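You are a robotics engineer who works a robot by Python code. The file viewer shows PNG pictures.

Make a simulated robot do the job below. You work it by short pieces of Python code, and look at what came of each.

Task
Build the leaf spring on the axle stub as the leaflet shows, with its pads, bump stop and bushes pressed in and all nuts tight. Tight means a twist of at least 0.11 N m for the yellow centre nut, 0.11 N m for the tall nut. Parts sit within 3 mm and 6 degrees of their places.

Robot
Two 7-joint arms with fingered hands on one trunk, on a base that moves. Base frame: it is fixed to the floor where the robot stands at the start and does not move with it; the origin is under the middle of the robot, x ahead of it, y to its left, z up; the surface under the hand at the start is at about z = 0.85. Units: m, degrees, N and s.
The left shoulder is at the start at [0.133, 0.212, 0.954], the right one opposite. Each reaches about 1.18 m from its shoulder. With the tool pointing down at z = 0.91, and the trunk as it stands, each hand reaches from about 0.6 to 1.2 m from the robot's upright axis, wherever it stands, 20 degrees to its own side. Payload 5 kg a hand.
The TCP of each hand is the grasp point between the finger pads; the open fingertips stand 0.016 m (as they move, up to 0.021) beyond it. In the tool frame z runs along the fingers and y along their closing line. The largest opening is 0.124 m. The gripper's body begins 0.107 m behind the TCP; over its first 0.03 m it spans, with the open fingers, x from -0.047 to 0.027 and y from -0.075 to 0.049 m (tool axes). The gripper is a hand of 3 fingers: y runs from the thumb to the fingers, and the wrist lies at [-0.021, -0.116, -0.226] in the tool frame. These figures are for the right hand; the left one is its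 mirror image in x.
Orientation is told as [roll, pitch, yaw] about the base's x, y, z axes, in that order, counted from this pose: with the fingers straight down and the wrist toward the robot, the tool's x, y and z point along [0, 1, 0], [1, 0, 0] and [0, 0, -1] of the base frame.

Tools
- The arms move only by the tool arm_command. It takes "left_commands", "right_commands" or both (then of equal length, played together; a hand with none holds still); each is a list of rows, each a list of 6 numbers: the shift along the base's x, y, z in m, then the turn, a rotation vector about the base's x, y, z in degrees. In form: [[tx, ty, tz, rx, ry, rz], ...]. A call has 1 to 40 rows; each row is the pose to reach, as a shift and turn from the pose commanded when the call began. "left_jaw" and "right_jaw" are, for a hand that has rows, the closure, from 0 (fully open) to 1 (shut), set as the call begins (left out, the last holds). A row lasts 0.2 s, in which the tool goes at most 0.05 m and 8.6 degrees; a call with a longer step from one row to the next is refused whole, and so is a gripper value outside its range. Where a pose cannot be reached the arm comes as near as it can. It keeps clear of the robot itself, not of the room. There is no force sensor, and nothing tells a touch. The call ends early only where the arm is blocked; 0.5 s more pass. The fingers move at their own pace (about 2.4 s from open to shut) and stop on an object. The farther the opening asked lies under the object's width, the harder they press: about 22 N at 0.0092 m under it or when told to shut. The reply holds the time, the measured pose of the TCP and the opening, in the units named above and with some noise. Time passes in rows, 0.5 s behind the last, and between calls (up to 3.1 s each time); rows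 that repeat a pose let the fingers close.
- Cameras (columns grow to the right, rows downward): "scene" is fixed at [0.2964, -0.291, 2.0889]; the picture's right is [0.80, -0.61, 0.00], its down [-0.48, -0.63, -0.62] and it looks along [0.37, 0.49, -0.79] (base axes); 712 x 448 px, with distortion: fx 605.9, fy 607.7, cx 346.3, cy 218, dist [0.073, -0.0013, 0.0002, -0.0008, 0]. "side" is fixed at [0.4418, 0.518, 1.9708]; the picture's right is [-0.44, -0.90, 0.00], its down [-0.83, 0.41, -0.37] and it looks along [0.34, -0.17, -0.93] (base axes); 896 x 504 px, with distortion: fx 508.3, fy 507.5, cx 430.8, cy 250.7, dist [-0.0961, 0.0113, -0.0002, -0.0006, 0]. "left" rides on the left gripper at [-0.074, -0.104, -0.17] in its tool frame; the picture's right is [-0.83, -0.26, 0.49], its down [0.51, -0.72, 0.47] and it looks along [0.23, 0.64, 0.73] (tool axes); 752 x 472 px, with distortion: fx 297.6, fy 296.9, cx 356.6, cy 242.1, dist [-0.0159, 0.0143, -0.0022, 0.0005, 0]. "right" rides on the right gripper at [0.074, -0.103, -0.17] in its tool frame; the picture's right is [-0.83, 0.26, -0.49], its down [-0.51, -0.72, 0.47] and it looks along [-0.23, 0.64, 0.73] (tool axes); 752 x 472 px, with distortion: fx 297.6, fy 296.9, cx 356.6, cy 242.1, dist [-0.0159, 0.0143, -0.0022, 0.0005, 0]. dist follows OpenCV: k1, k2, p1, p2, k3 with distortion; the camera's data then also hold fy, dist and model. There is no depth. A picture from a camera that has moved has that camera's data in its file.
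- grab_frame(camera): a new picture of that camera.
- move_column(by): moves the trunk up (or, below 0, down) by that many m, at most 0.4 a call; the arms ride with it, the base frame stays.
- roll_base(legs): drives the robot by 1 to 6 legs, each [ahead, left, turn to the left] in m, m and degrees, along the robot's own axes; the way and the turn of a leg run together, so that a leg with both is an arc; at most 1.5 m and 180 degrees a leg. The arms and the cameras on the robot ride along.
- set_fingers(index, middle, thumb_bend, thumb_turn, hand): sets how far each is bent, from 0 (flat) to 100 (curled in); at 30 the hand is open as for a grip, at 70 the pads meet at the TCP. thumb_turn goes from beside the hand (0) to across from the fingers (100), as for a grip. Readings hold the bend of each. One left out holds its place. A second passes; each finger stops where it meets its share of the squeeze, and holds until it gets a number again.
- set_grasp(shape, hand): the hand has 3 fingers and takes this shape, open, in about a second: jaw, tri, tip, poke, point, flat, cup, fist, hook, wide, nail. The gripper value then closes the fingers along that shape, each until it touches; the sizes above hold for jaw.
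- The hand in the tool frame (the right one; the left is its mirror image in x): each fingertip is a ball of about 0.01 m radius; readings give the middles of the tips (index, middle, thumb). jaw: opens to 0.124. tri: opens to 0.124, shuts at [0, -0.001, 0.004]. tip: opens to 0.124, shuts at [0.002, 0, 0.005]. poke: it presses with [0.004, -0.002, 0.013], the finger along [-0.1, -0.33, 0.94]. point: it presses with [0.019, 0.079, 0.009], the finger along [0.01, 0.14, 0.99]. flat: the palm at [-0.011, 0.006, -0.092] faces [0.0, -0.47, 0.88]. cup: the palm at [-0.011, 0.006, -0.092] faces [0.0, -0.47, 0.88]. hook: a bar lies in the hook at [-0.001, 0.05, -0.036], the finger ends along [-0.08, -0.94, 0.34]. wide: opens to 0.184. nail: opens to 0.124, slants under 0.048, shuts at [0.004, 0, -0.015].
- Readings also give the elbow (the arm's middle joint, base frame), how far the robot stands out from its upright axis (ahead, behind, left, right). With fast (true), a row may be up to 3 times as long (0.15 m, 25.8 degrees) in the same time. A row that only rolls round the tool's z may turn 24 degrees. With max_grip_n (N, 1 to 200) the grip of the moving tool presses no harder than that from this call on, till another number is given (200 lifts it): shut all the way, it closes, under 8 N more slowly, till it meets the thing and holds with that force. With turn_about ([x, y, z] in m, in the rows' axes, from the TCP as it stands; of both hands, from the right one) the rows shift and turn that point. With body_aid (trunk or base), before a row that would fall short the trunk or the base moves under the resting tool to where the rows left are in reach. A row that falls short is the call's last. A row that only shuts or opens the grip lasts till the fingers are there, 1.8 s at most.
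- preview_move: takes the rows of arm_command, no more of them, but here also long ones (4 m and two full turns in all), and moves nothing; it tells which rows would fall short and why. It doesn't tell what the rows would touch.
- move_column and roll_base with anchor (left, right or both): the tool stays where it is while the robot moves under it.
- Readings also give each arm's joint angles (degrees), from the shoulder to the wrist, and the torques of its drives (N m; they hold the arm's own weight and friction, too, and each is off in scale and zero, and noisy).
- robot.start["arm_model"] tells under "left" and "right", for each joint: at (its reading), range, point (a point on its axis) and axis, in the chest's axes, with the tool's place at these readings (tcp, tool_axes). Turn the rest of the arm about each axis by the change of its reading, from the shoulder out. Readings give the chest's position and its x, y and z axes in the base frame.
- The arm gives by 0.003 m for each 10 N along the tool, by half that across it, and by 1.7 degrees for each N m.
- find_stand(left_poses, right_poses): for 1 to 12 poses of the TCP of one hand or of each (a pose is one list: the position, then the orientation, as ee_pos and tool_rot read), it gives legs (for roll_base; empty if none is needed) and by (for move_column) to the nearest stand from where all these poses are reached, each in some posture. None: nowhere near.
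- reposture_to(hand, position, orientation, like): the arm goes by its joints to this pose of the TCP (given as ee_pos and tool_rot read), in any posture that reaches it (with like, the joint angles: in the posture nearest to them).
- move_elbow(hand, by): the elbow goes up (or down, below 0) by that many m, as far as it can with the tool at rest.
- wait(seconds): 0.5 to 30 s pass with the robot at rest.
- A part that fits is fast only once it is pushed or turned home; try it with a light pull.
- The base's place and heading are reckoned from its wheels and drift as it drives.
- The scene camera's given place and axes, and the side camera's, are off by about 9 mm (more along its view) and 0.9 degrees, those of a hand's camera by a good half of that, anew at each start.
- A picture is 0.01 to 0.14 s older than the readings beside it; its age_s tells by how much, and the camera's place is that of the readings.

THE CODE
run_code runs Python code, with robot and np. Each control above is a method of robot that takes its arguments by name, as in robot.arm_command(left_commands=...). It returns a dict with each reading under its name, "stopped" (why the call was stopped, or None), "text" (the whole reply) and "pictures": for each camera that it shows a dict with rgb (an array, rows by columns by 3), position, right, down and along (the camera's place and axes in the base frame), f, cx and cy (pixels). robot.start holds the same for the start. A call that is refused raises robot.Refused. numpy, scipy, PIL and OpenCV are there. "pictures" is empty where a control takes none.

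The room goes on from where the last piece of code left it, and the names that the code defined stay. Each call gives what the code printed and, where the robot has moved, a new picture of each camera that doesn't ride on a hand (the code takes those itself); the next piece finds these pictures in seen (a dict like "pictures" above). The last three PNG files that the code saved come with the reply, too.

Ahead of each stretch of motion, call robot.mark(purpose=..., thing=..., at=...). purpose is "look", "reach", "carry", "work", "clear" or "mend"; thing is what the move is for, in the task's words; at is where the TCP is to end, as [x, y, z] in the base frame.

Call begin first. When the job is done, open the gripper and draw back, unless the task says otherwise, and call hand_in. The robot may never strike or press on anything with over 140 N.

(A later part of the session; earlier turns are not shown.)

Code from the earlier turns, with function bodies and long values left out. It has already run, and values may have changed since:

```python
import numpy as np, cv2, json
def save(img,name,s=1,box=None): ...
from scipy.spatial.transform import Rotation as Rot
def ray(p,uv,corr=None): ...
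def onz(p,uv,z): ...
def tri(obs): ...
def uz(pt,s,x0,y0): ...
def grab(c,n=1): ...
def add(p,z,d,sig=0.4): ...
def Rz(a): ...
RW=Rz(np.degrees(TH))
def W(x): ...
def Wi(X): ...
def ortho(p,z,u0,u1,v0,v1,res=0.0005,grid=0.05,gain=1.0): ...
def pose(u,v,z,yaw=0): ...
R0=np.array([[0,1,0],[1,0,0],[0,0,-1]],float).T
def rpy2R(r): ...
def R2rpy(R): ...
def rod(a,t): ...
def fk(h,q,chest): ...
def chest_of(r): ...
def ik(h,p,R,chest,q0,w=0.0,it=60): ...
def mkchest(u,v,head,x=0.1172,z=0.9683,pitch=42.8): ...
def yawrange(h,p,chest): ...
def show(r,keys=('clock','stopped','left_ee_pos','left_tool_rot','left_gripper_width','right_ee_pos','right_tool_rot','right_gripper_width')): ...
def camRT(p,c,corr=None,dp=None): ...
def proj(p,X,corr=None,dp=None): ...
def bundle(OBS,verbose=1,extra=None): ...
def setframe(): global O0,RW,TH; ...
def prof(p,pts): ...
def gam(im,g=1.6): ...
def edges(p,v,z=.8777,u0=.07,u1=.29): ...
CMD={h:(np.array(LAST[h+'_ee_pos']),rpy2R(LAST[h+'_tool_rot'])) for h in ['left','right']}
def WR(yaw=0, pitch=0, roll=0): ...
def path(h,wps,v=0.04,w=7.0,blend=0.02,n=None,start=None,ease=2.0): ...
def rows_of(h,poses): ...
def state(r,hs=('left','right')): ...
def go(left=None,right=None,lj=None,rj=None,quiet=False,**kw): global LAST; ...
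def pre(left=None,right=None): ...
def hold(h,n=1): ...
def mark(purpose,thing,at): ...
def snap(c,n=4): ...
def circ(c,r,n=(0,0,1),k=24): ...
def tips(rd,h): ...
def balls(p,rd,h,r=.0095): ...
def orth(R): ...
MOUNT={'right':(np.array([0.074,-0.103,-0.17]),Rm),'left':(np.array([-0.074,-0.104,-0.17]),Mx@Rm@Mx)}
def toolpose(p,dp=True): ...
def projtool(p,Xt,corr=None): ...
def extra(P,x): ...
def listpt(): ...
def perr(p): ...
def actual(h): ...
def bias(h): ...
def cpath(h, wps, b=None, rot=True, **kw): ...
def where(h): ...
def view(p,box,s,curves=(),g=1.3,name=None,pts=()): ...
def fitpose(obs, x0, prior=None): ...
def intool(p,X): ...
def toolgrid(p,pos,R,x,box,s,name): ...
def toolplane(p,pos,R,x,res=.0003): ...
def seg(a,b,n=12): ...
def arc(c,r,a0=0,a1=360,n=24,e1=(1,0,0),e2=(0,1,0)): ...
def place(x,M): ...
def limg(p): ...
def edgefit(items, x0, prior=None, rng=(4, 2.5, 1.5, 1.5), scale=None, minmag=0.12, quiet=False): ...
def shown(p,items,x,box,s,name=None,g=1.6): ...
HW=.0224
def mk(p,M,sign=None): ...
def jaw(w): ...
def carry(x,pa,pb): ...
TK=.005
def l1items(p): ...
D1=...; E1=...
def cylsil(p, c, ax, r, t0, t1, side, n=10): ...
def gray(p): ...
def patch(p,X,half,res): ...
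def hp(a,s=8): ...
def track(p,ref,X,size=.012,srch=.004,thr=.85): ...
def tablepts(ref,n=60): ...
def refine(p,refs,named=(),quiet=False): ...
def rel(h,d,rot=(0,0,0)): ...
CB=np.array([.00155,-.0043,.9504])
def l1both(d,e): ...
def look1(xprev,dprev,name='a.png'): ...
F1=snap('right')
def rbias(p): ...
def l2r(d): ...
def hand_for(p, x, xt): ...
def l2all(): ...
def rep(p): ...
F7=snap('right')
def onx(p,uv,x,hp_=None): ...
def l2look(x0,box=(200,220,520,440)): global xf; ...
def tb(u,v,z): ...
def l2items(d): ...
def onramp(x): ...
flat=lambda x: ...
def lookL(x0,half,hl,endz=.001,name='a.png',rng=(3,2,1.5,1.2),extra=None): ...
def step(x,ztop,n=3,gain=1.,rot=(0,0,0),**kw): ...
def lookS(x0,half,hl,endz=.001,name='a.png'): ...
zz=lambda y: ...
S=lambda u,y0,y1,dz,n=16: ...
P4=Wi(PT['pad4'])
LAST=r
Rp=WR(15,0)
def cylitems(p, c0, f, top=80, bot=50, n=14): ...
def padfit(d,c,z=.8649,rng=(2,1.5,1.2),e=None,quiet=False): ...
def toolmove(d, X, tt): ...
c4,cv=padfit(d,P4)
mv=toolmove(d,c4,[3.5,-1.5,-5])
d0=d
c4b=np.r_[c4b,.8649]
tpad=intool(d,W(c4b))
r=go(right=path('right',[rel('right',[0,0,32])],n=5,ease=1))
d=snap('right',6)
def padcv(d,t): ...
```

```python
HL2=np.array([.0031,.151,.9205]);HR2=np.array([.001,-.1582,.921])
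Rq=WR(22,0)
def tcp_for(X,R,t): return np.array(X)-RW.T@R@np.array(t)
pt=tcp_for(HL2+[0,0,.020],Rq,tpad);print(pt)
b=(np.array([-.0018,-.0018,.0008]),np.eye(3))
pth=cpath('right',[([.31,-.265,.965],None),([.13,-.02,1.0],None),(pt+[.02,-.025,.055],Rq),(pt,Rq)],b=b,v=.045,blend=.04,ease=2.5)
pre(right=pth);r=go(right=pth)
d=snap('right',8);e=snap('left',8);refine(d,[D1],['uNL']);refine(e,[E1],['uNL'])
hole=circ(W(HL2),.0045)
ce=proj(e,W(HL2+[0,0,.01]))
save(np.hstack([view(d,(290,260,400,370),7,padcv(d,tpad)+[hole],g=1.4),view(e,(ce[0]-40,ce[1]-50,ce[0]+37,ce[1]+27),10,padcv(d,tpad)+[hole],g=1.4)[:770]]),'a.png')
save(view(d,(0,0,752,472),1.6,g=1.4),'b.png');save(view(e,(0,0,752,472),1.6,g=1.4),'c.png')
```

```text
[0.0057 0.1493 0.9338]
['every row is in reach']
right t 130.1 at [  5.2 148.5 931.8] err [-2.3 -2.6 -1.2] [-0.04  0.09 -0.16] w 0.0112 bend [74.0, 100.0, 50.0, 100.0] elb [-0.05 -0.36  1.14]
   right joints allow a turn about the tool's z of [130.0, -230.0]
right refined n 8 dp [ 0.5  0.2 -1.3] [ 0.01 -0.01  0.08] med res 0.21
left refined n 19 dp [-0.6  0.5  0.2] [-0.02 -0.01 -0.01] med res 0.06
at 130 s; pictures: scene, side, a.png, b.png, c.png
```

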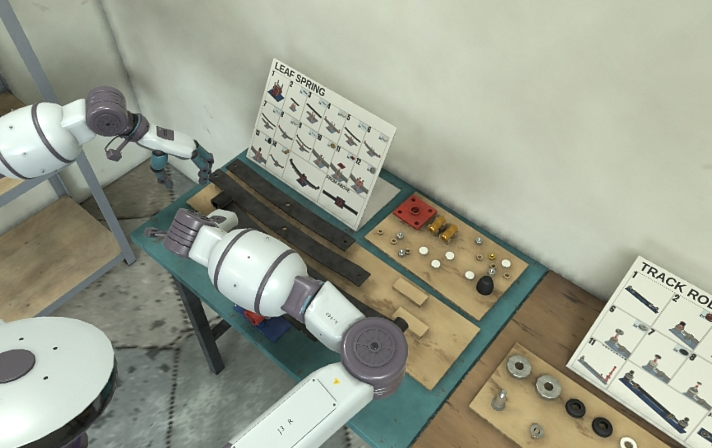

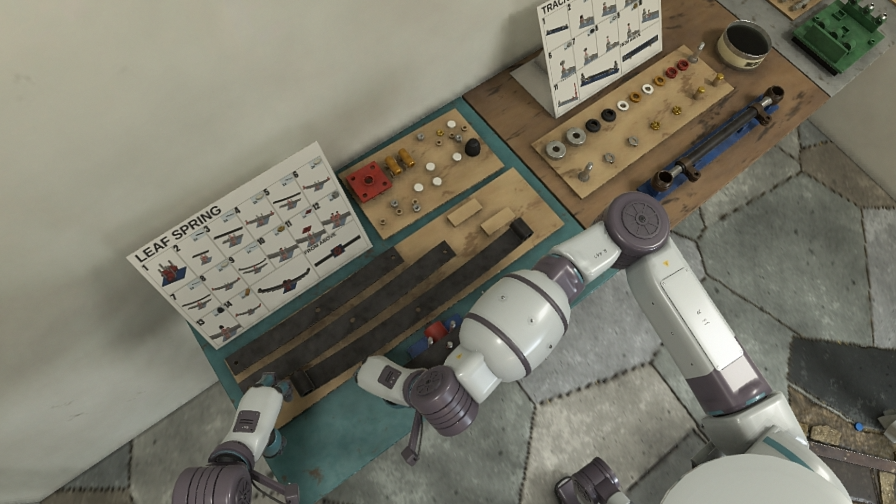

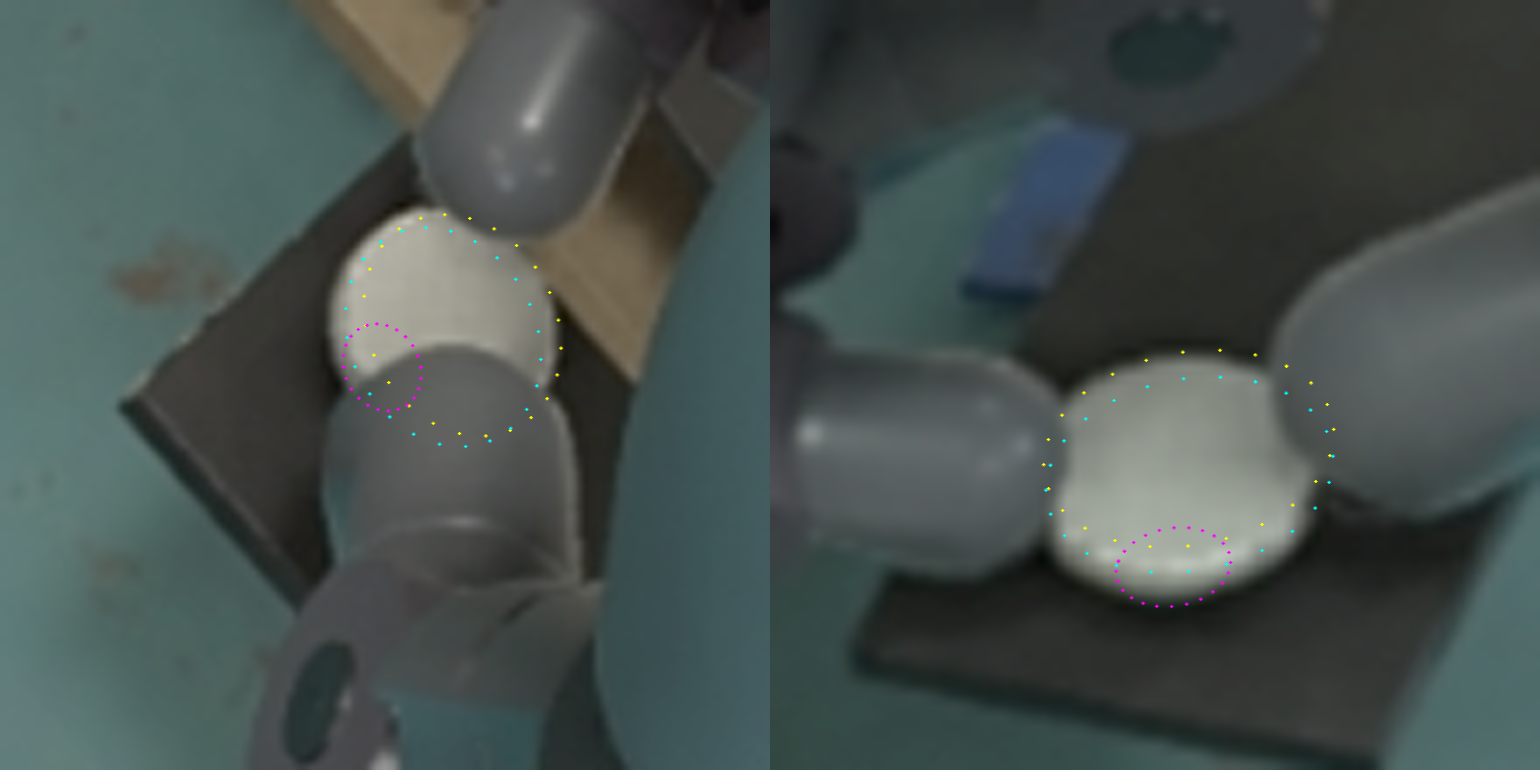

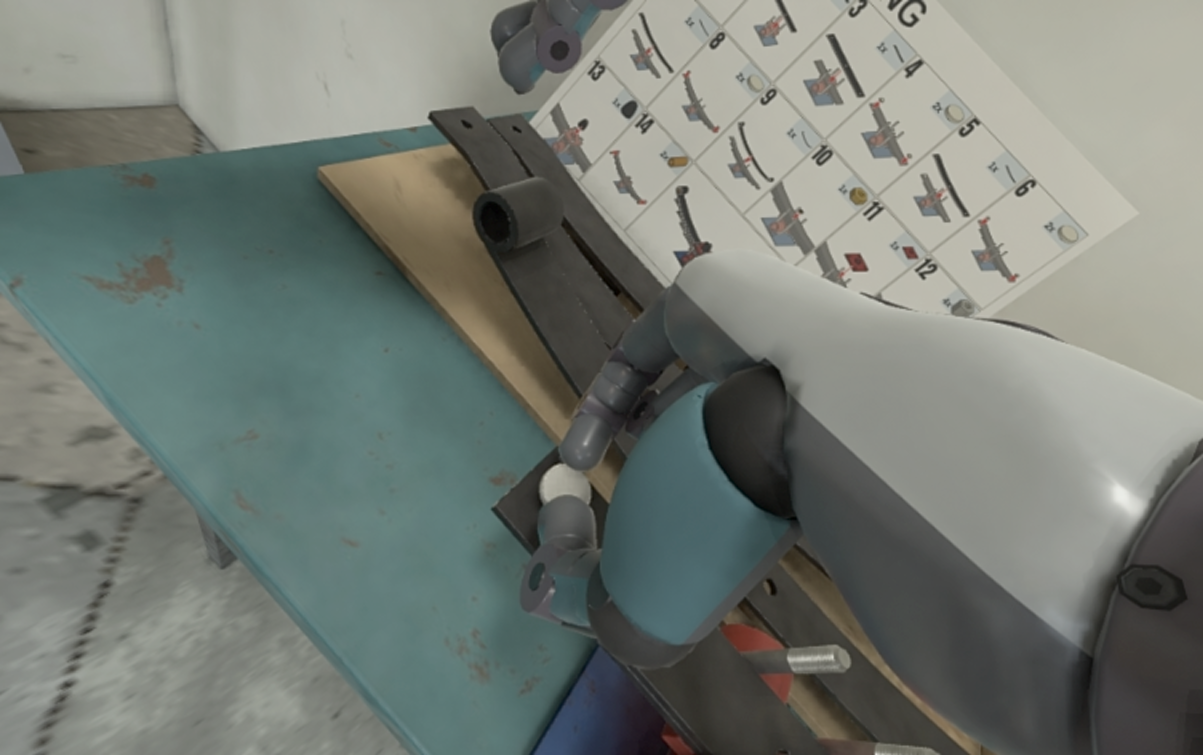

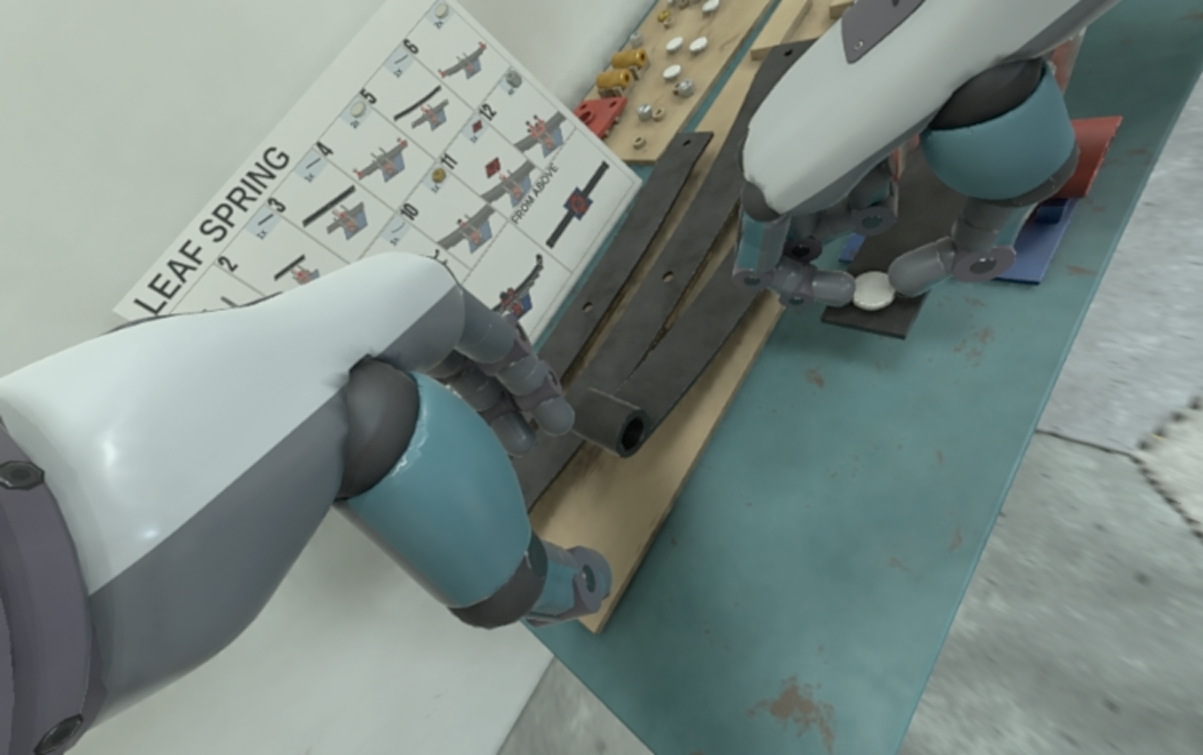

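```python
def silarc(p,x,a0,a1,n=10,r=.011,th=.004,ch=.0005):
    # silhouette points of the pad head between picture angles a0..a1 (deg, 0=right, 90=down); x=[u,v,z,ru,rv,(rz)]
    xx=np.r_[x[:3],x[3],x[4],0]
    M=np.vstack([arc([0,0,0],r-ch,n=180),arc([0,0,-ch],r,n=180),arc([0,0,-th+ch],r,n=180),arc([0,0,-th],r-ch,n=180)])
    X=place(xx,M);uv=proj(p,X);out=[]
    for a in np.radians(np.linspace(a0,a1,n)):
        s=uv@[np.cos(a),np.sin(a)];w=np.exp((s-s.max())/.02);out.append(w@X/w.sum())
    return np.array(out)
def padpose(items,x0,prior=None,rng=(3,2,1.5,1.2),quiet=False):
    its=[(p,lambda x,p=p,a0=a0,a1=a1:silarc(p,x,a0,a1,max(4,int((a1-a0)/10)))) for p,a0,a1 in items]
    x=edgefit(its,x0,prior=prior,rng=rng,scale=[1e-3]*3+[1]*2,quiet=quiet); return x,its
pos,R=toolpose(d);c0=Wi(pos+R@tpad)
for r0 in (0,-15,-30):
    x,its=padpose([(d,150,275),(d,-35,25),(e,-125,-75),(e,25,175)],np.r_[c0+[0,.001,0],r0,0])
xx=np.r_[x,0];top=[place(xx,arc([0,0,0],.0105)),place(xx,arc([0,0,-.009],.0043))]
save(np.hstack([view(d,(320,275,390,345),11,[i[1](x) for i in its if i[0] is d]+top,g=1.4),view(e,(ce[0]-25,ce[1]-30,ce[0]+30,ce[1]+25),14,[i[1](x) for i in its if i[0] is e]+top,g=1.4)[:770]]),'a.png')
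save(np.hstack([view(d,(320,275,390,345),11,g=1.),view(e,(ce[0]-25,ce[1]-30,ce[0]+30,ce[1]+25),14,g=1.)[:770]]),'b.png')
print(intool(d,W(x[:3]))*1000)
```

```text
fit [  2.05 151.96 936.95  -9.22  -7.85] sd [0.19 0.16 0.31 2.02 4.34] rms [(0.17, 12), (0.34, 6), (0.07, 5), (0.11, 12)]
fit [  1.98 151.91 936.86  -8.39 -13.17] sd [0.2  0.15 0.31 2.06 4.88] rms [(0.1, 12), (0.42, 6), (0.08, 5), (0.08, 12)]
fit [  2.02 151.95 936.95  -8.93  -8.34] sd [0.19 0.16 0.32 2.05 4.51] rms [(0.13, 12), (0.4, 6), (0.14, 5), (0.13, 12)]
[ 3.5321 -1.2008 -5.4489]
at 130 s; pictures: a.png, b.png
```

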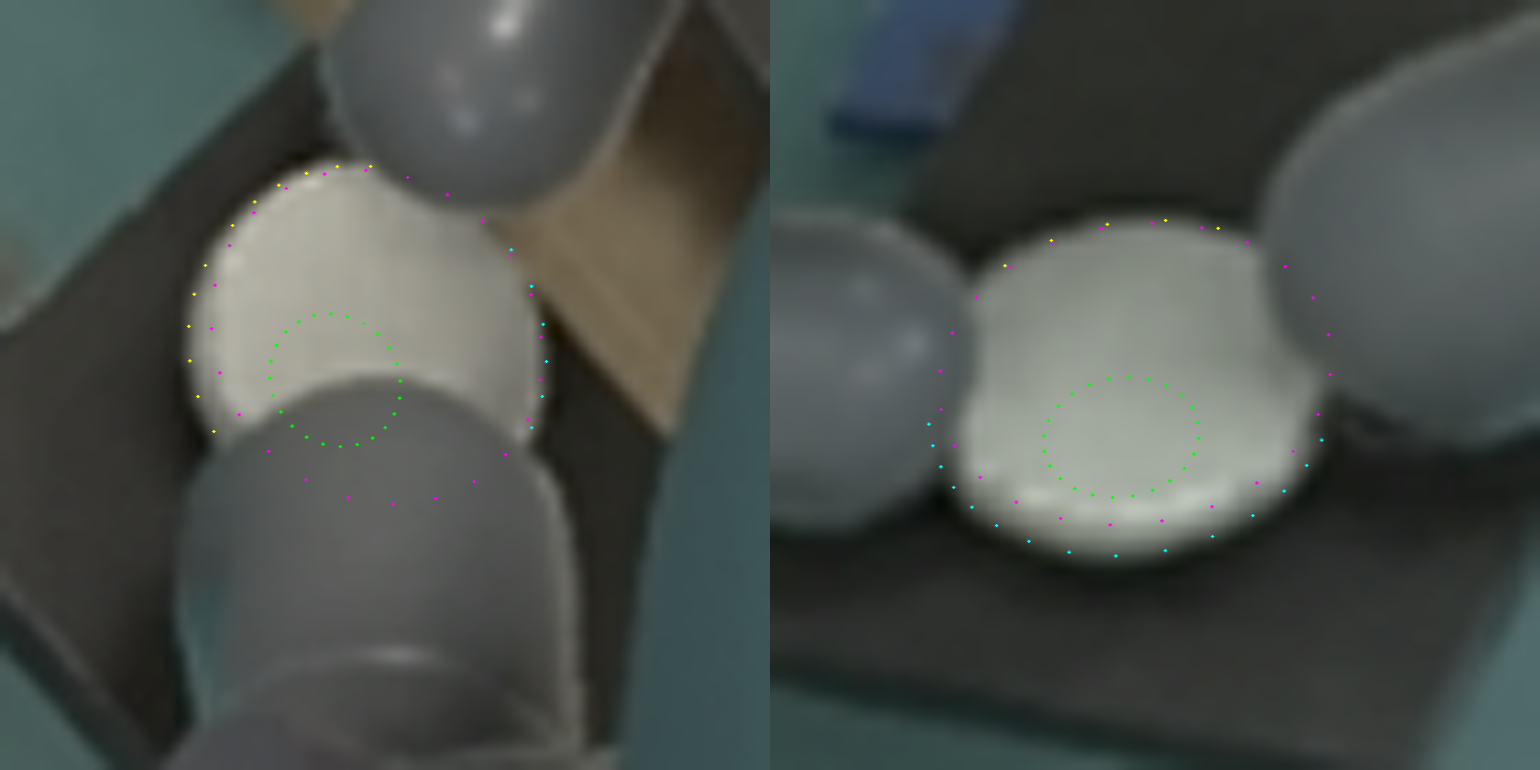

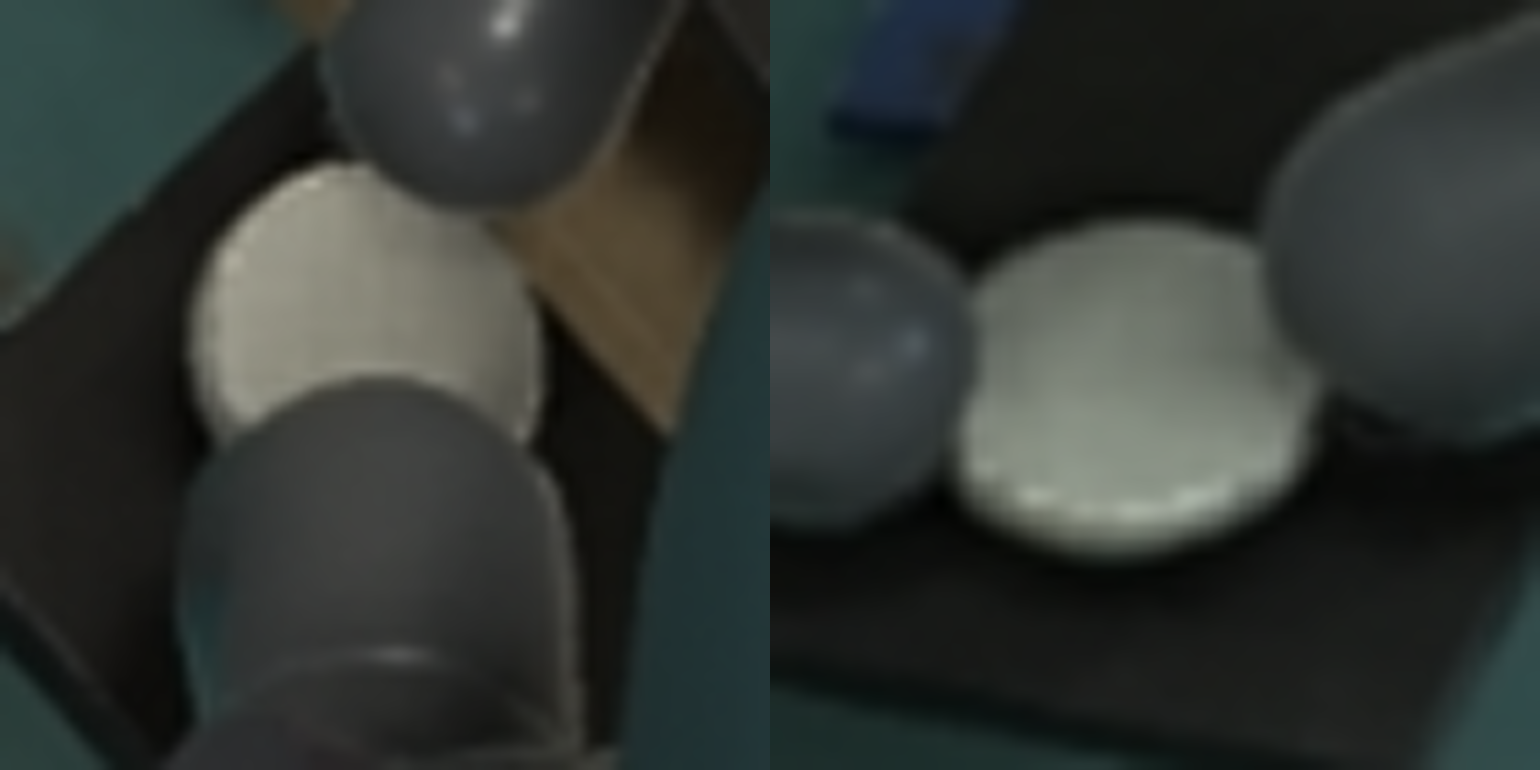

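```python
x,its=padpose([(d,150,275),(d,-35,25),(e,-125,-75),(e,25,175)],np.r_[c0+[0,.001,0],0,0],prior=lambda x:[x[3]/2.5,x[4]/2.5])
print('stem tip',Wi(place(np.r_[x,0],[0,0,-.009]))*1000)
# leaf end: frame at the hole
EN=.0154
itl=[mk(d,seg([-HW+.002,EN,0],[HW-.006,EN,0],16)),mk(d,seg([-HW,EN-.002,-TK],[-HW,-.002,-TK],10)),mk(d,seg([HW,-.01,0],[HW,-.02,0],6)),
     mk(e,seg([-HW+.002,EN,-TK],[HW-.002,EN,-TK],16)),mk(e,seg([-HW,EN-.002,-TK],[-HW,-.005,-TK],10)),mk(e,seg([HW,EN-.002,0],[HW,.008,0],5)),mk(e,seg([HW,-.025,0],[HW,-.04,0],8))]
xh=edgefit(itl,np.r_[HL2,0,0,0],prior=lambda x:[x[3]/.5,x[4]/.3,x[5]/.3,(x[2]-.9205)/.0007],rng=(2,1.5,1.2))
save(np.hstack([view(d,(295,260,405,370),7,[i[1](xh) for i in itl if i[0] is d],g=1.8),view(e,(ce[0]-40,ce[1]-45,ce[0]+45,ce[1]+32),10,[i[1](xh) for i in itl if i[0] is e],g=1.8)[:770]]),'a.png')
```

```text
fit [  1.96 151.93 936.95  -8.56  -9.83] sd [0.18 0.15 0.31 2.   3.98] rms [(0.04, 12), (0.38, 6), (0.21, 5), (0.1, 12)]
stem tip [  3.4925 150.598  928.1851]
fit [  3.24 151.16 920.69   0.8   -0.15  -0.17] sd [0.12 0.08 0.21 0.81 0.35 0.25] rms [(0.11, 16), (0.18, 10), (0.11, 6), (0.13, 16), (0.35, 10), (0.02, 5), (0.15, 8)]
at 130 s; pictures: a.png
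```

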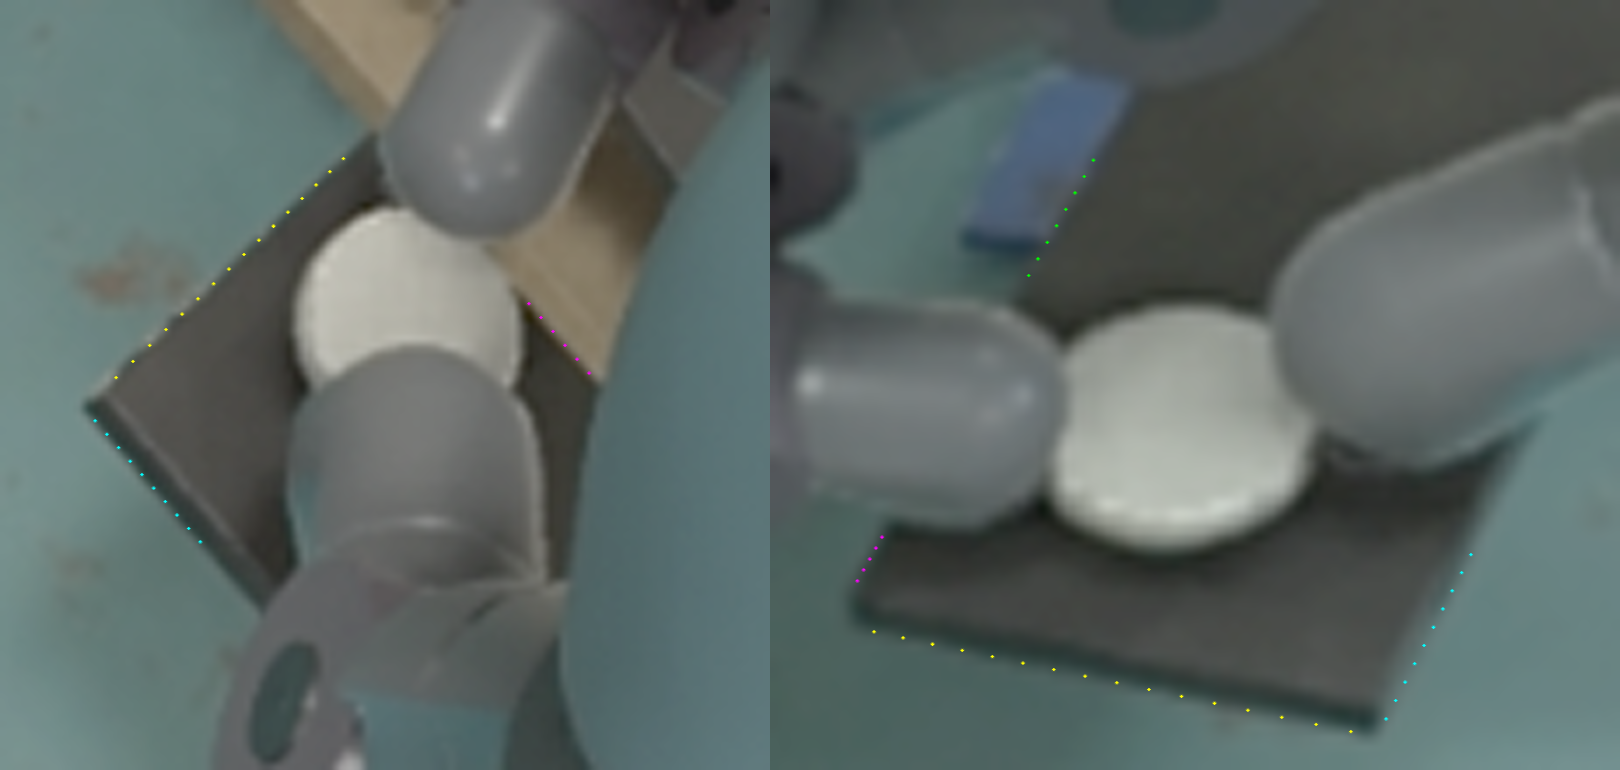

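```python
HL2=xh[:3].copy();dprev=d;xprev=x
print(LAST['right_joint torques'])
r=go(right=path('right',[rel('right',[.3,0,-11])],n=4,ease=1));print(r['right_joint torques'])
def padlook(H,xg,ritems=((150,275),(-35,25)),litems=((-125,-75),(25,175)),sc=10):
    d=snap('right',8);e=snap('left',8);refine(d,[D1],['uNL'],quiet=True);refine(e,[E1],['uNL'],quiet=True)
    xg=xg(d) if callable(xg) else xg
    x,its=padpose([(d,*a) for a in ritems]+[(e,*a) for a in litems],xg)
    print('pad-hole',np.round((x[:3]-H)*1000,1),'tip',np.round((Wi(place(np.r_[x,0],[0,0,-.009]))-H)*1000,1),'in tool',np.round(intool(d,W(x[:3]))*1000,1))
    cd=proj(d,W(x[:3]));ce=proj(e,W(x[:3]))
    bx=lambda c:(round(c[0])-38,round(c[1])-38,round(c[0])+38,round(c[1])+38)
    ims=[view(d,bx(cd),sc,[i[1](x) for i in its if i[0] is d],g=1.4),view(e,bx(ce),sc,[i[1](x) for i in its if i[0] is e],g=1.4)]
    h=min(i.shape[0] for i in ims);save(np.hstack([i[:h] for i in ims]),'a.png');return x,d,e
x,d,e=padlook(HL2,lambda d:carry(np.r_[xprev,0],dprev,d)[:5])
```

```text
[35.54, 2.8, 21.19, -6.27, -1.28, 0.05, -0.45]
right t 131.1 at [  5.8 149.  921.2] err [-2.  -2.1 -0.8] [ 0.06  0.13 -0.16] w 0.0112 bend [74.0, 100.0, 50.0, 100.0] elb [-0.05 -0.36  1.13]
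   right joints allow a turn about the tool's z of [130.0, -230.0]
[35.67, 3.33, 21.06, -6.05, -1.17, 0.02, -0.38]
fit [  2.74 150.68 927.09  -3.59  -7.61] sd [0.25 0.16 0.35 1.89 2.71] rms [(0.15, 10), (0.11, 6), (0.14, 5), (0.18, 13)]
pad-hole [-0.5 -0.5  6.4] tip [ 0.7 -1.  -2.5] in tool [ 3.2 -1.1 -5.5]
at 131 s; pictures: scene, side, a.png
```

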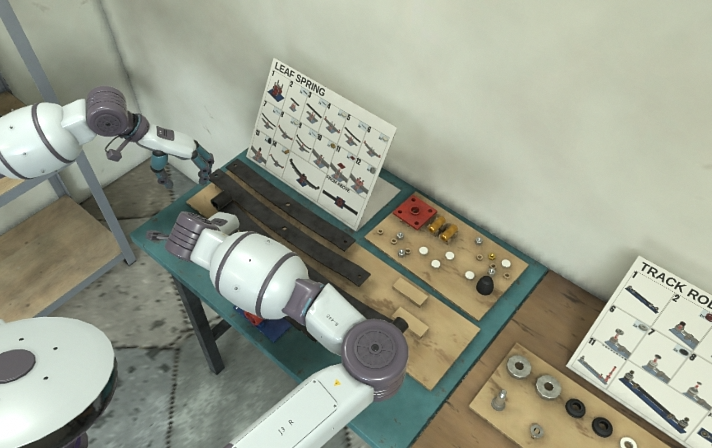

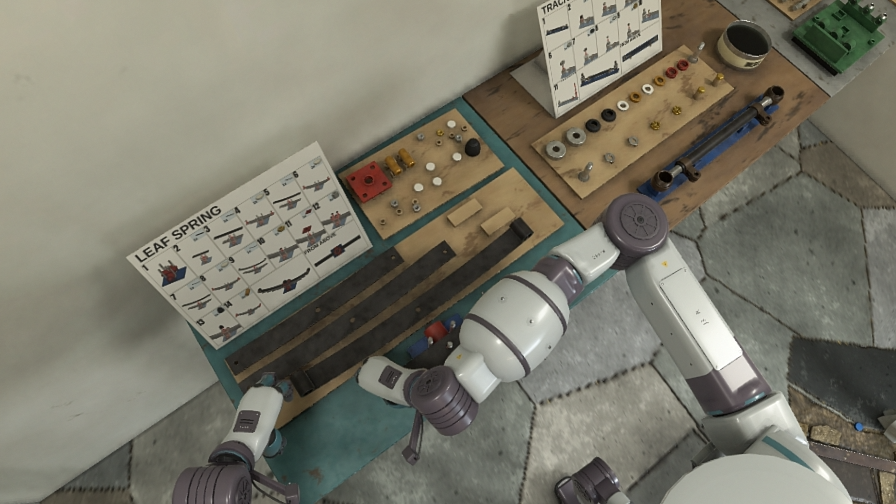

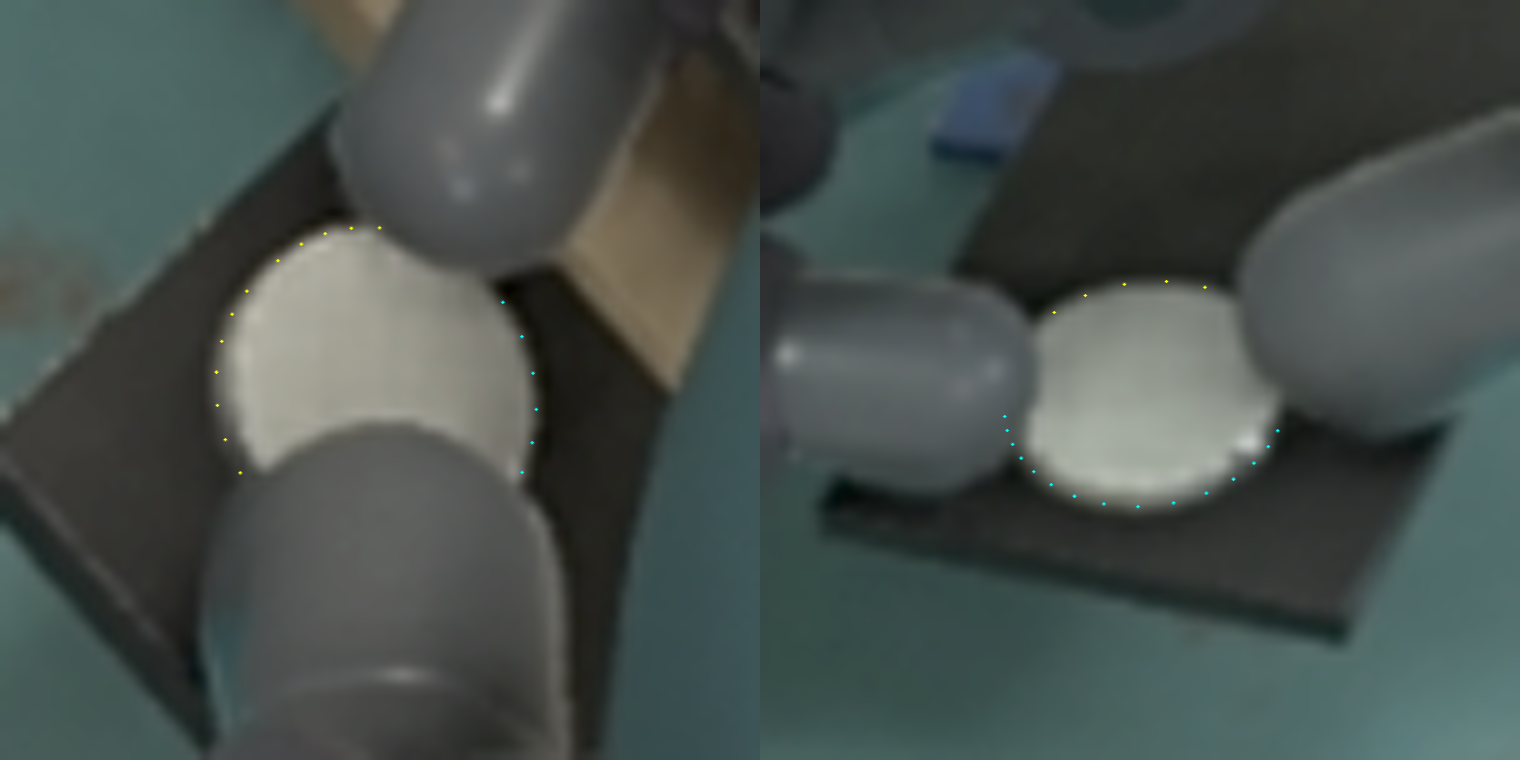

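```python
dprev=d;xprev=x
mark('work','white pad',Wi(CMD['right'][0])+[-.002,-.002,-.003])
r=go(right=path('right',[rel('right',[.2,.3,-4])],n=2,ease=.5));print(r['right_joint torques'])
x,d,e=padlook(HL2,lambda d:carry(np.r_[xprev,0],dprev,d)[:5])
itl=[mk(d,seg([-HW+.002,EN,0],[HW-.006,EN,0],16)),mk(d,seg([-HW,EN-.002,-TK],[-HW,-.002,-TK],10)),
     mk(e,seg([-HW+.002,EN,-TK],[HW-.002,EN,-TK],16)),mk(e,seg([-HW,EN-.002,-TK],[-HW,.003,-TK],10)),mk(e,seg([HW,-.025,0],[HW,-.04,0],8))]
xh=edgefit(itl,np.r_[HL2,0,0,0],prior=lambda x:[x[3]/.5,x[4]/.3,x[5]/.3],rng=(2,1.5,1.2))
```

```text
right t 131.8 at [  4.1 149.1 919.7] err [-3.9 -2.3  1.7] [ 0.24  0.2  -0.26] w 0.0118 bend [74.0, 100.0, 50.0, 100.0] elb [-0.05 -0.35  1.13]
   right joints allow a turn about the tool's z of [130.0, -230.0]
[33.15, 1.86, 18.88, -4.82, -0.76, 0.33, -0.36]
fit [  2.31 151.04 925.72  -0.74  -2.81] sd [0.32 0.17 0.47 2.03 2.81] rms [(0.26, 11), (0.06, 6), (0.29, 5), (0.34, 13)]
pad-hole [-0.9 -0.1  5. ] tip [-0.5 -0.2 -4. ] in tool [ 3.  -0.8 -6.4]
fit [  2.67 151.29 919.94   0.1   -0.12  -0.22] sd [0.14 0.08 0.23 0.48 0.32 0.22] rms [(0.1, 16), (0.11, 10), (0.09, 16), (0.38, 7), (0.15, 8)]
at 132 s; pictures: scene, side, a.png
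```

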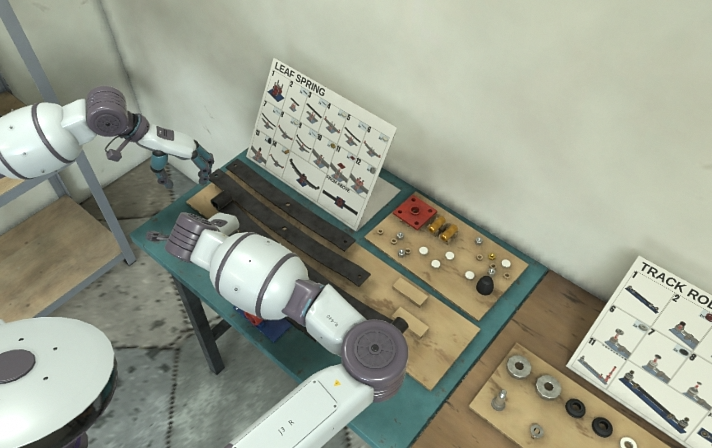

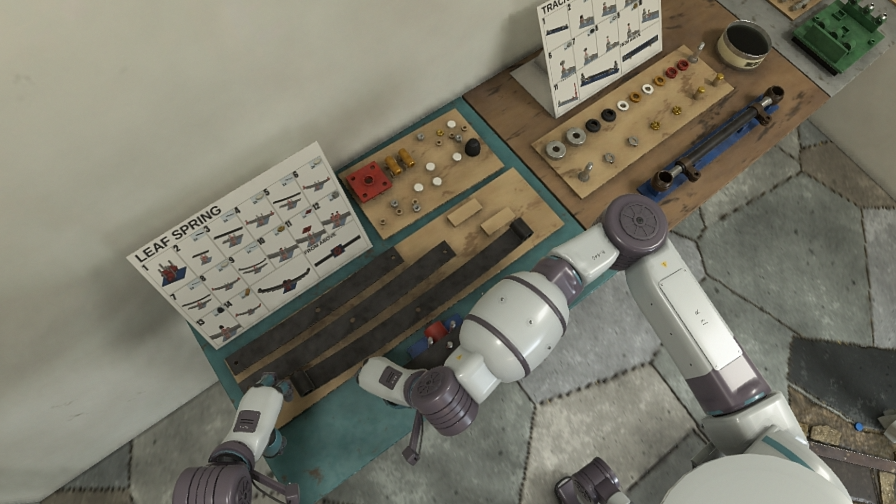

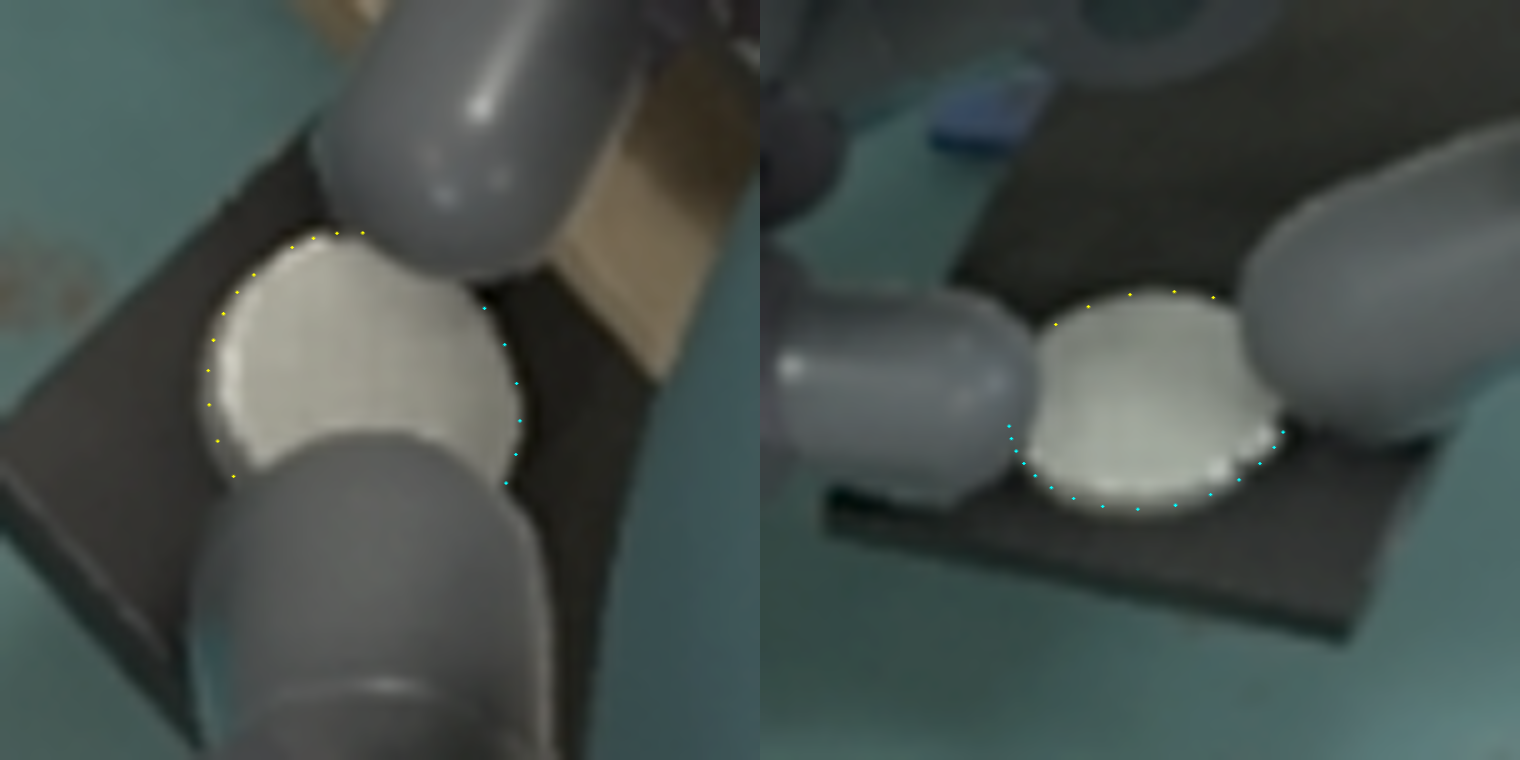

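```python
mark('clear','white pad',[.02,.13,.985])
r=go(right=path('right',[rel('right',[0,0,1.8])],n=1),quiet=True)
r=go(right=hold('right',1),rj=jaw(.033),quiet=True)
r=go(right=path('right',[rel('right',[0,0,30]),rel('right',[20,-25,62])],v=.025,blend=.015,ease=1.2))
x,d,e=padlook(HL2,np.r_[HL2+[0,0,.0055],0,0],ritems=((150,275),(-80,30)),litems=((-175,-5),(5,175)))
itl=[mk(d,seg([-HW+.002,EN,0],[HW-.006,EN,0],16)),mk(d,seg([-HW,EN-.002,-TK],[-HW,-.002,-TK],10)),
     mk(e,seg([-HW+.002,EN,-TK],[HW-.002,EN,-TK],16)),mk(e,seg([-HW,EN-.002,-TK],[-HW,-.02,-TK],10)),mk(e,seg([HW,.012,0],[HW,-.03,0],8))]
xh=edgefit(itl,np.r_[HL2,0,0,0],prior=lambda x:[x[3]/.5,x[4]/.3,x[5]/.3],rng=(2,1.5,1.2))
```

```text
right t 136.1 at [ 26.7 125.3 982.9] err [-1.3 -1.1  1.1] [ 0.15  0.17 -0.26] w 0.0326 bend [71.0, 93.0, 50.0, 100.0] elb [-0.06 -0.38  1.16]
   right joints allow a turn about the tool's z of [130.0, -220.0]
fit [ -0.2  150.51 926.44   5.62   2.41] sd [0.12 0.14 0.29 1.34 2.3 ] rms [(0.21, 12), (0.33, 11), (0.29, 17), (0.18, 17)]
pad-hole [-3.4 -0.6  5.8] tip [-3.8  0.2 -3.2] in tool [ 32.2 -14.9  56.7]
fit [  1.62 151.41 921.16  -0.12  -0.04   0.8 ] sd [0.12 0.07 0.21 0.54 0.29 0.27] rms [(0.06, 16), (1.01, 4), (0.07, 16), (0.07, 9), (0.58, 1)]
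at 136 s; pictures: scene, side, a.png
```

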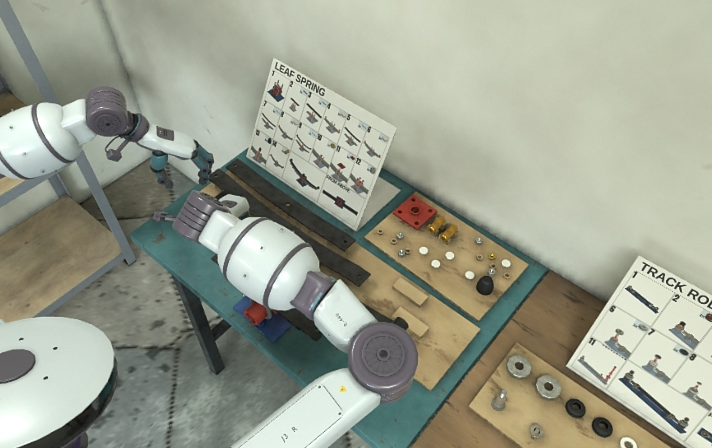

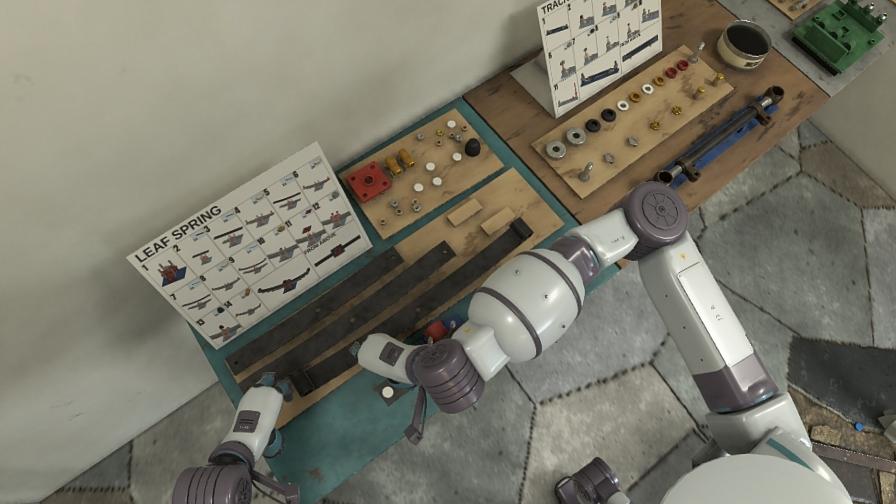

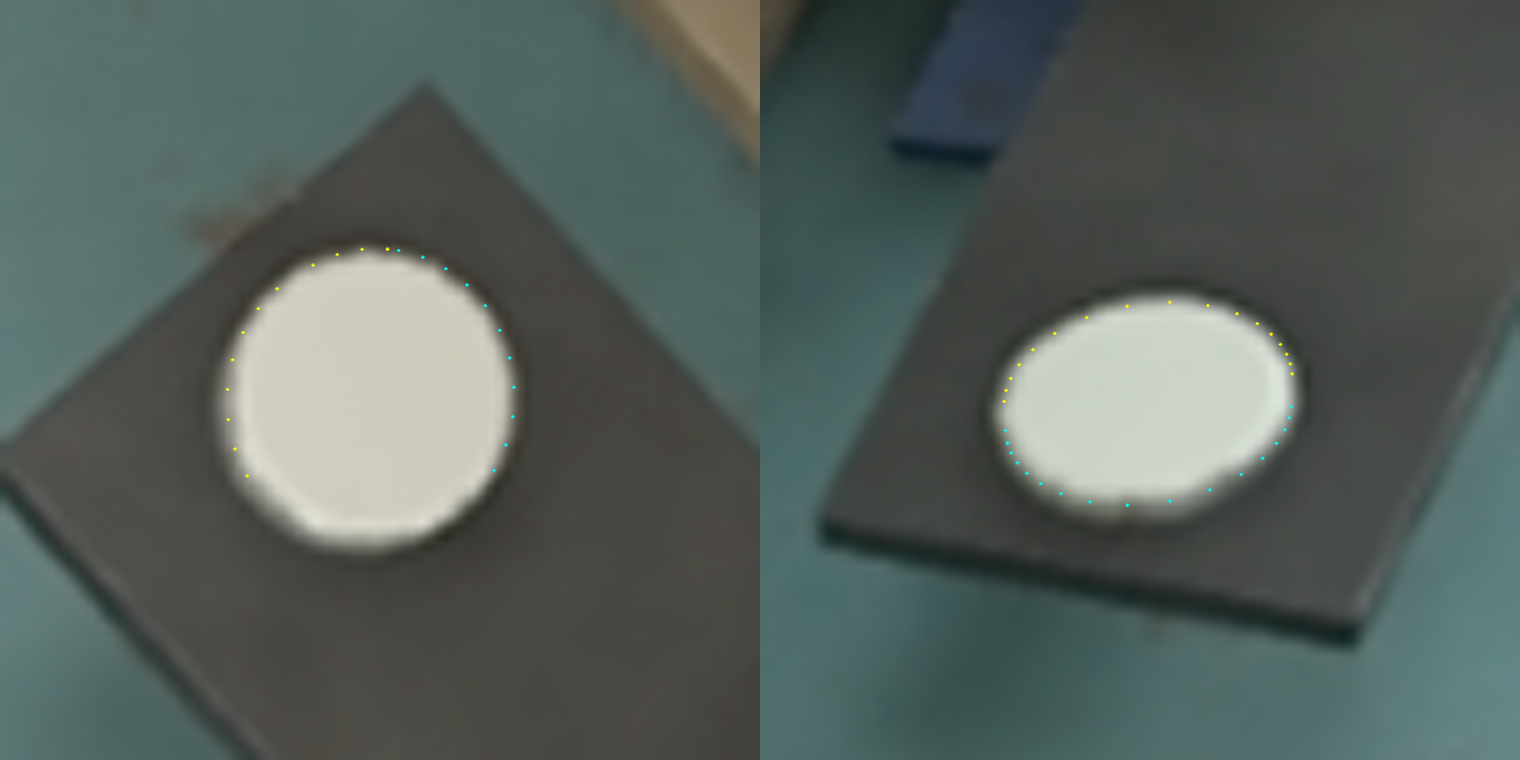

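```python
Pd0,Pe0=d,e; PL=x[:3].copy()
def WT(yaw=0,pitch=0,roll=0): return RW@Rz(yaw)@Rot.from_euler('y',pitch,degrees=True).as_matrix()@Rot.from_euler('x',roll,degrees=True).as_matrix()@R0
def vcam(h,pt,R,ref):
    t,Rc=MOUNT[h]; p={k:v for k,v in ref.items() if k not in('dp','R_','tp')}; M=R@Rc
    p['position']=W(pt)+R@t;p['right'],p['down'],p['along']=M[:,0],M[:,1],M[:,2]; return p
pokeL=np.array([-.004,-.002,.013]);pokeR=np.array([.004,-.002,.013])
for yaw in(-25,-35,-45):
    R=WT(yaw,-19);pt=tcp_for(PL+[0,0,.015],R,pokeL);q=vcam('left',pt,R,e)
    print(yaw,np.round(proj(q,W(np.array([PL,HR2,CB])))), np.round(RW.T@R@[.1,-.33,.94],2))
    pre(left=path('left',[(pt,R)]))
```

```text
-25 [[371. 320.]
 [608.  86.]
 [490. 167.]] [ 0.04  0.09 -1.  ]
['every row is in reach']
-35 [[371. 320.]
 [548.  98.]
 [463. 167.]] [ 0.05  0.09 -1.  ]
['every row is in reach']
-45 [[371. 320.]
 [499. 112.]
 [438. 170.]] [ 0.07  0.07 -1.  ]
['every row is in reach']
at 136 s; pictures: scene, side
```

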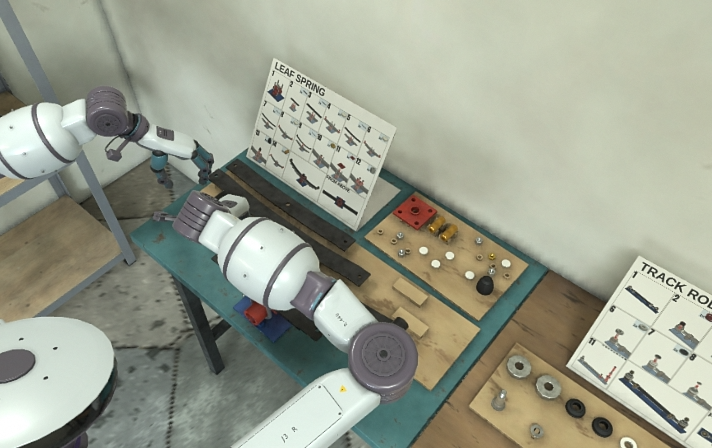

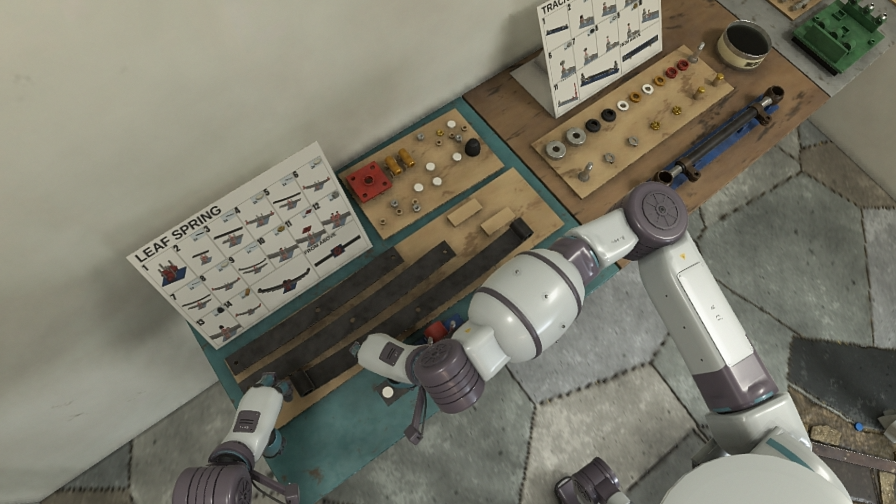

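```python
TRAY=([F1,F7],['pad1','r1','ph3','ph4'])
P3=np.array([.3547,-.2325,.8649])
mark('reach','white pad',[P3[0],P3[1],.858])
r=robot.set_grasp(shape='poke',hand='left');LAST=r;print(r['left_fingertips'],r['left_bend'])
Rl=WT(-35,-19);tt=np.array([.0038,-.0018,-.0075])
b=(np.array([-.0012,-.0022,.0008]),np.eye(3))
pt=tcp_for(P3+[0,0,.035],Rp,tt)
pr=cpath('right',[([.12,.02,1.0],None),(pt+[-.03,.03,.06],Rp),(pt,Rp)],b=b,v=.045,blend=.04,ease=2.5)
bl=(np.array([-.001,.001,.001]),np.eye(3))
ptl=tcp_for(PL+[0,0,.018],Rl,pokeL)
pl=hold('left',3)+cpath('left',[(ptl+[.01,.05,.045],Rl),(ptl,Rl)],b=bl,n=len(pr)-3,blend=.03)
r=go(right=pr,left=pl);print(r['left_fingertips'])
d=snap('right',6);e=snap('left',6);refine(d,*TRAY);refine(e,[E1],['uNL'])
c3,cv=padfit(d,P3);print(intool(d,W(c3))*1000)
save(view(d,(260,230,420,380),6,cv,g=1.4),'a.png');save(view(e,(250,50,650,420),2.6,balls(e,e['rd'],'left')[:2],pts=[W(PL),W(HR2)],g=1.5),'b.png')
```

```text
[[-0.0027, 0.0096, 0.0061], [0.0128, -0.0041, -0.0505], [-0.0176, 0.0005, -0.0438]] [66.0, 90.0, 100.0, 90.0]
left t 141.1 at [  0.  153.3 957.5] err [-1.1 -0.8  1.1] [0.06 0.08 0.24] w 0.0 bend [71.0, 93.0, 100.0, 100.0] elb [-0.42  0.62  1.1 ]
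right t 141.1 at [ 355.2 -234.8  894.2] err [-3.4 -1.3  2.6] [ 0.03 -0.1  -0.26] w 0.0326 bend [71.0, 93.0, 50.0, 100.0] elb [-0.12 -0.53  1.09]
   left joints allow a turn about the tool's z of [210.0, -130.0]
   right joints allow a turn about the tool's z of [130.0, -80.0]
[[-0.0054, 0.001, 0.0041], [0.0127, -0.0049, -0.0569], [-0.0083, -0.0052, -0.0498]]
right refined n 2 dp [ 1.3 -0.3 -0.2] [-0.   -0.02 -0.06] med res 0.49
left refined n 14 dp [-1.3  0.2 -1. ] [-0.01  0.03  0.  ] med res 0.1
fit [ 354.37 -233.1 ] sd [0.1  0.12] rms [(0.1, 16), (0.3, 11)]
[ 3.1012 -0.1257 30.1081]
at 141 s; pictures: scene, side, a.png, b.png
```

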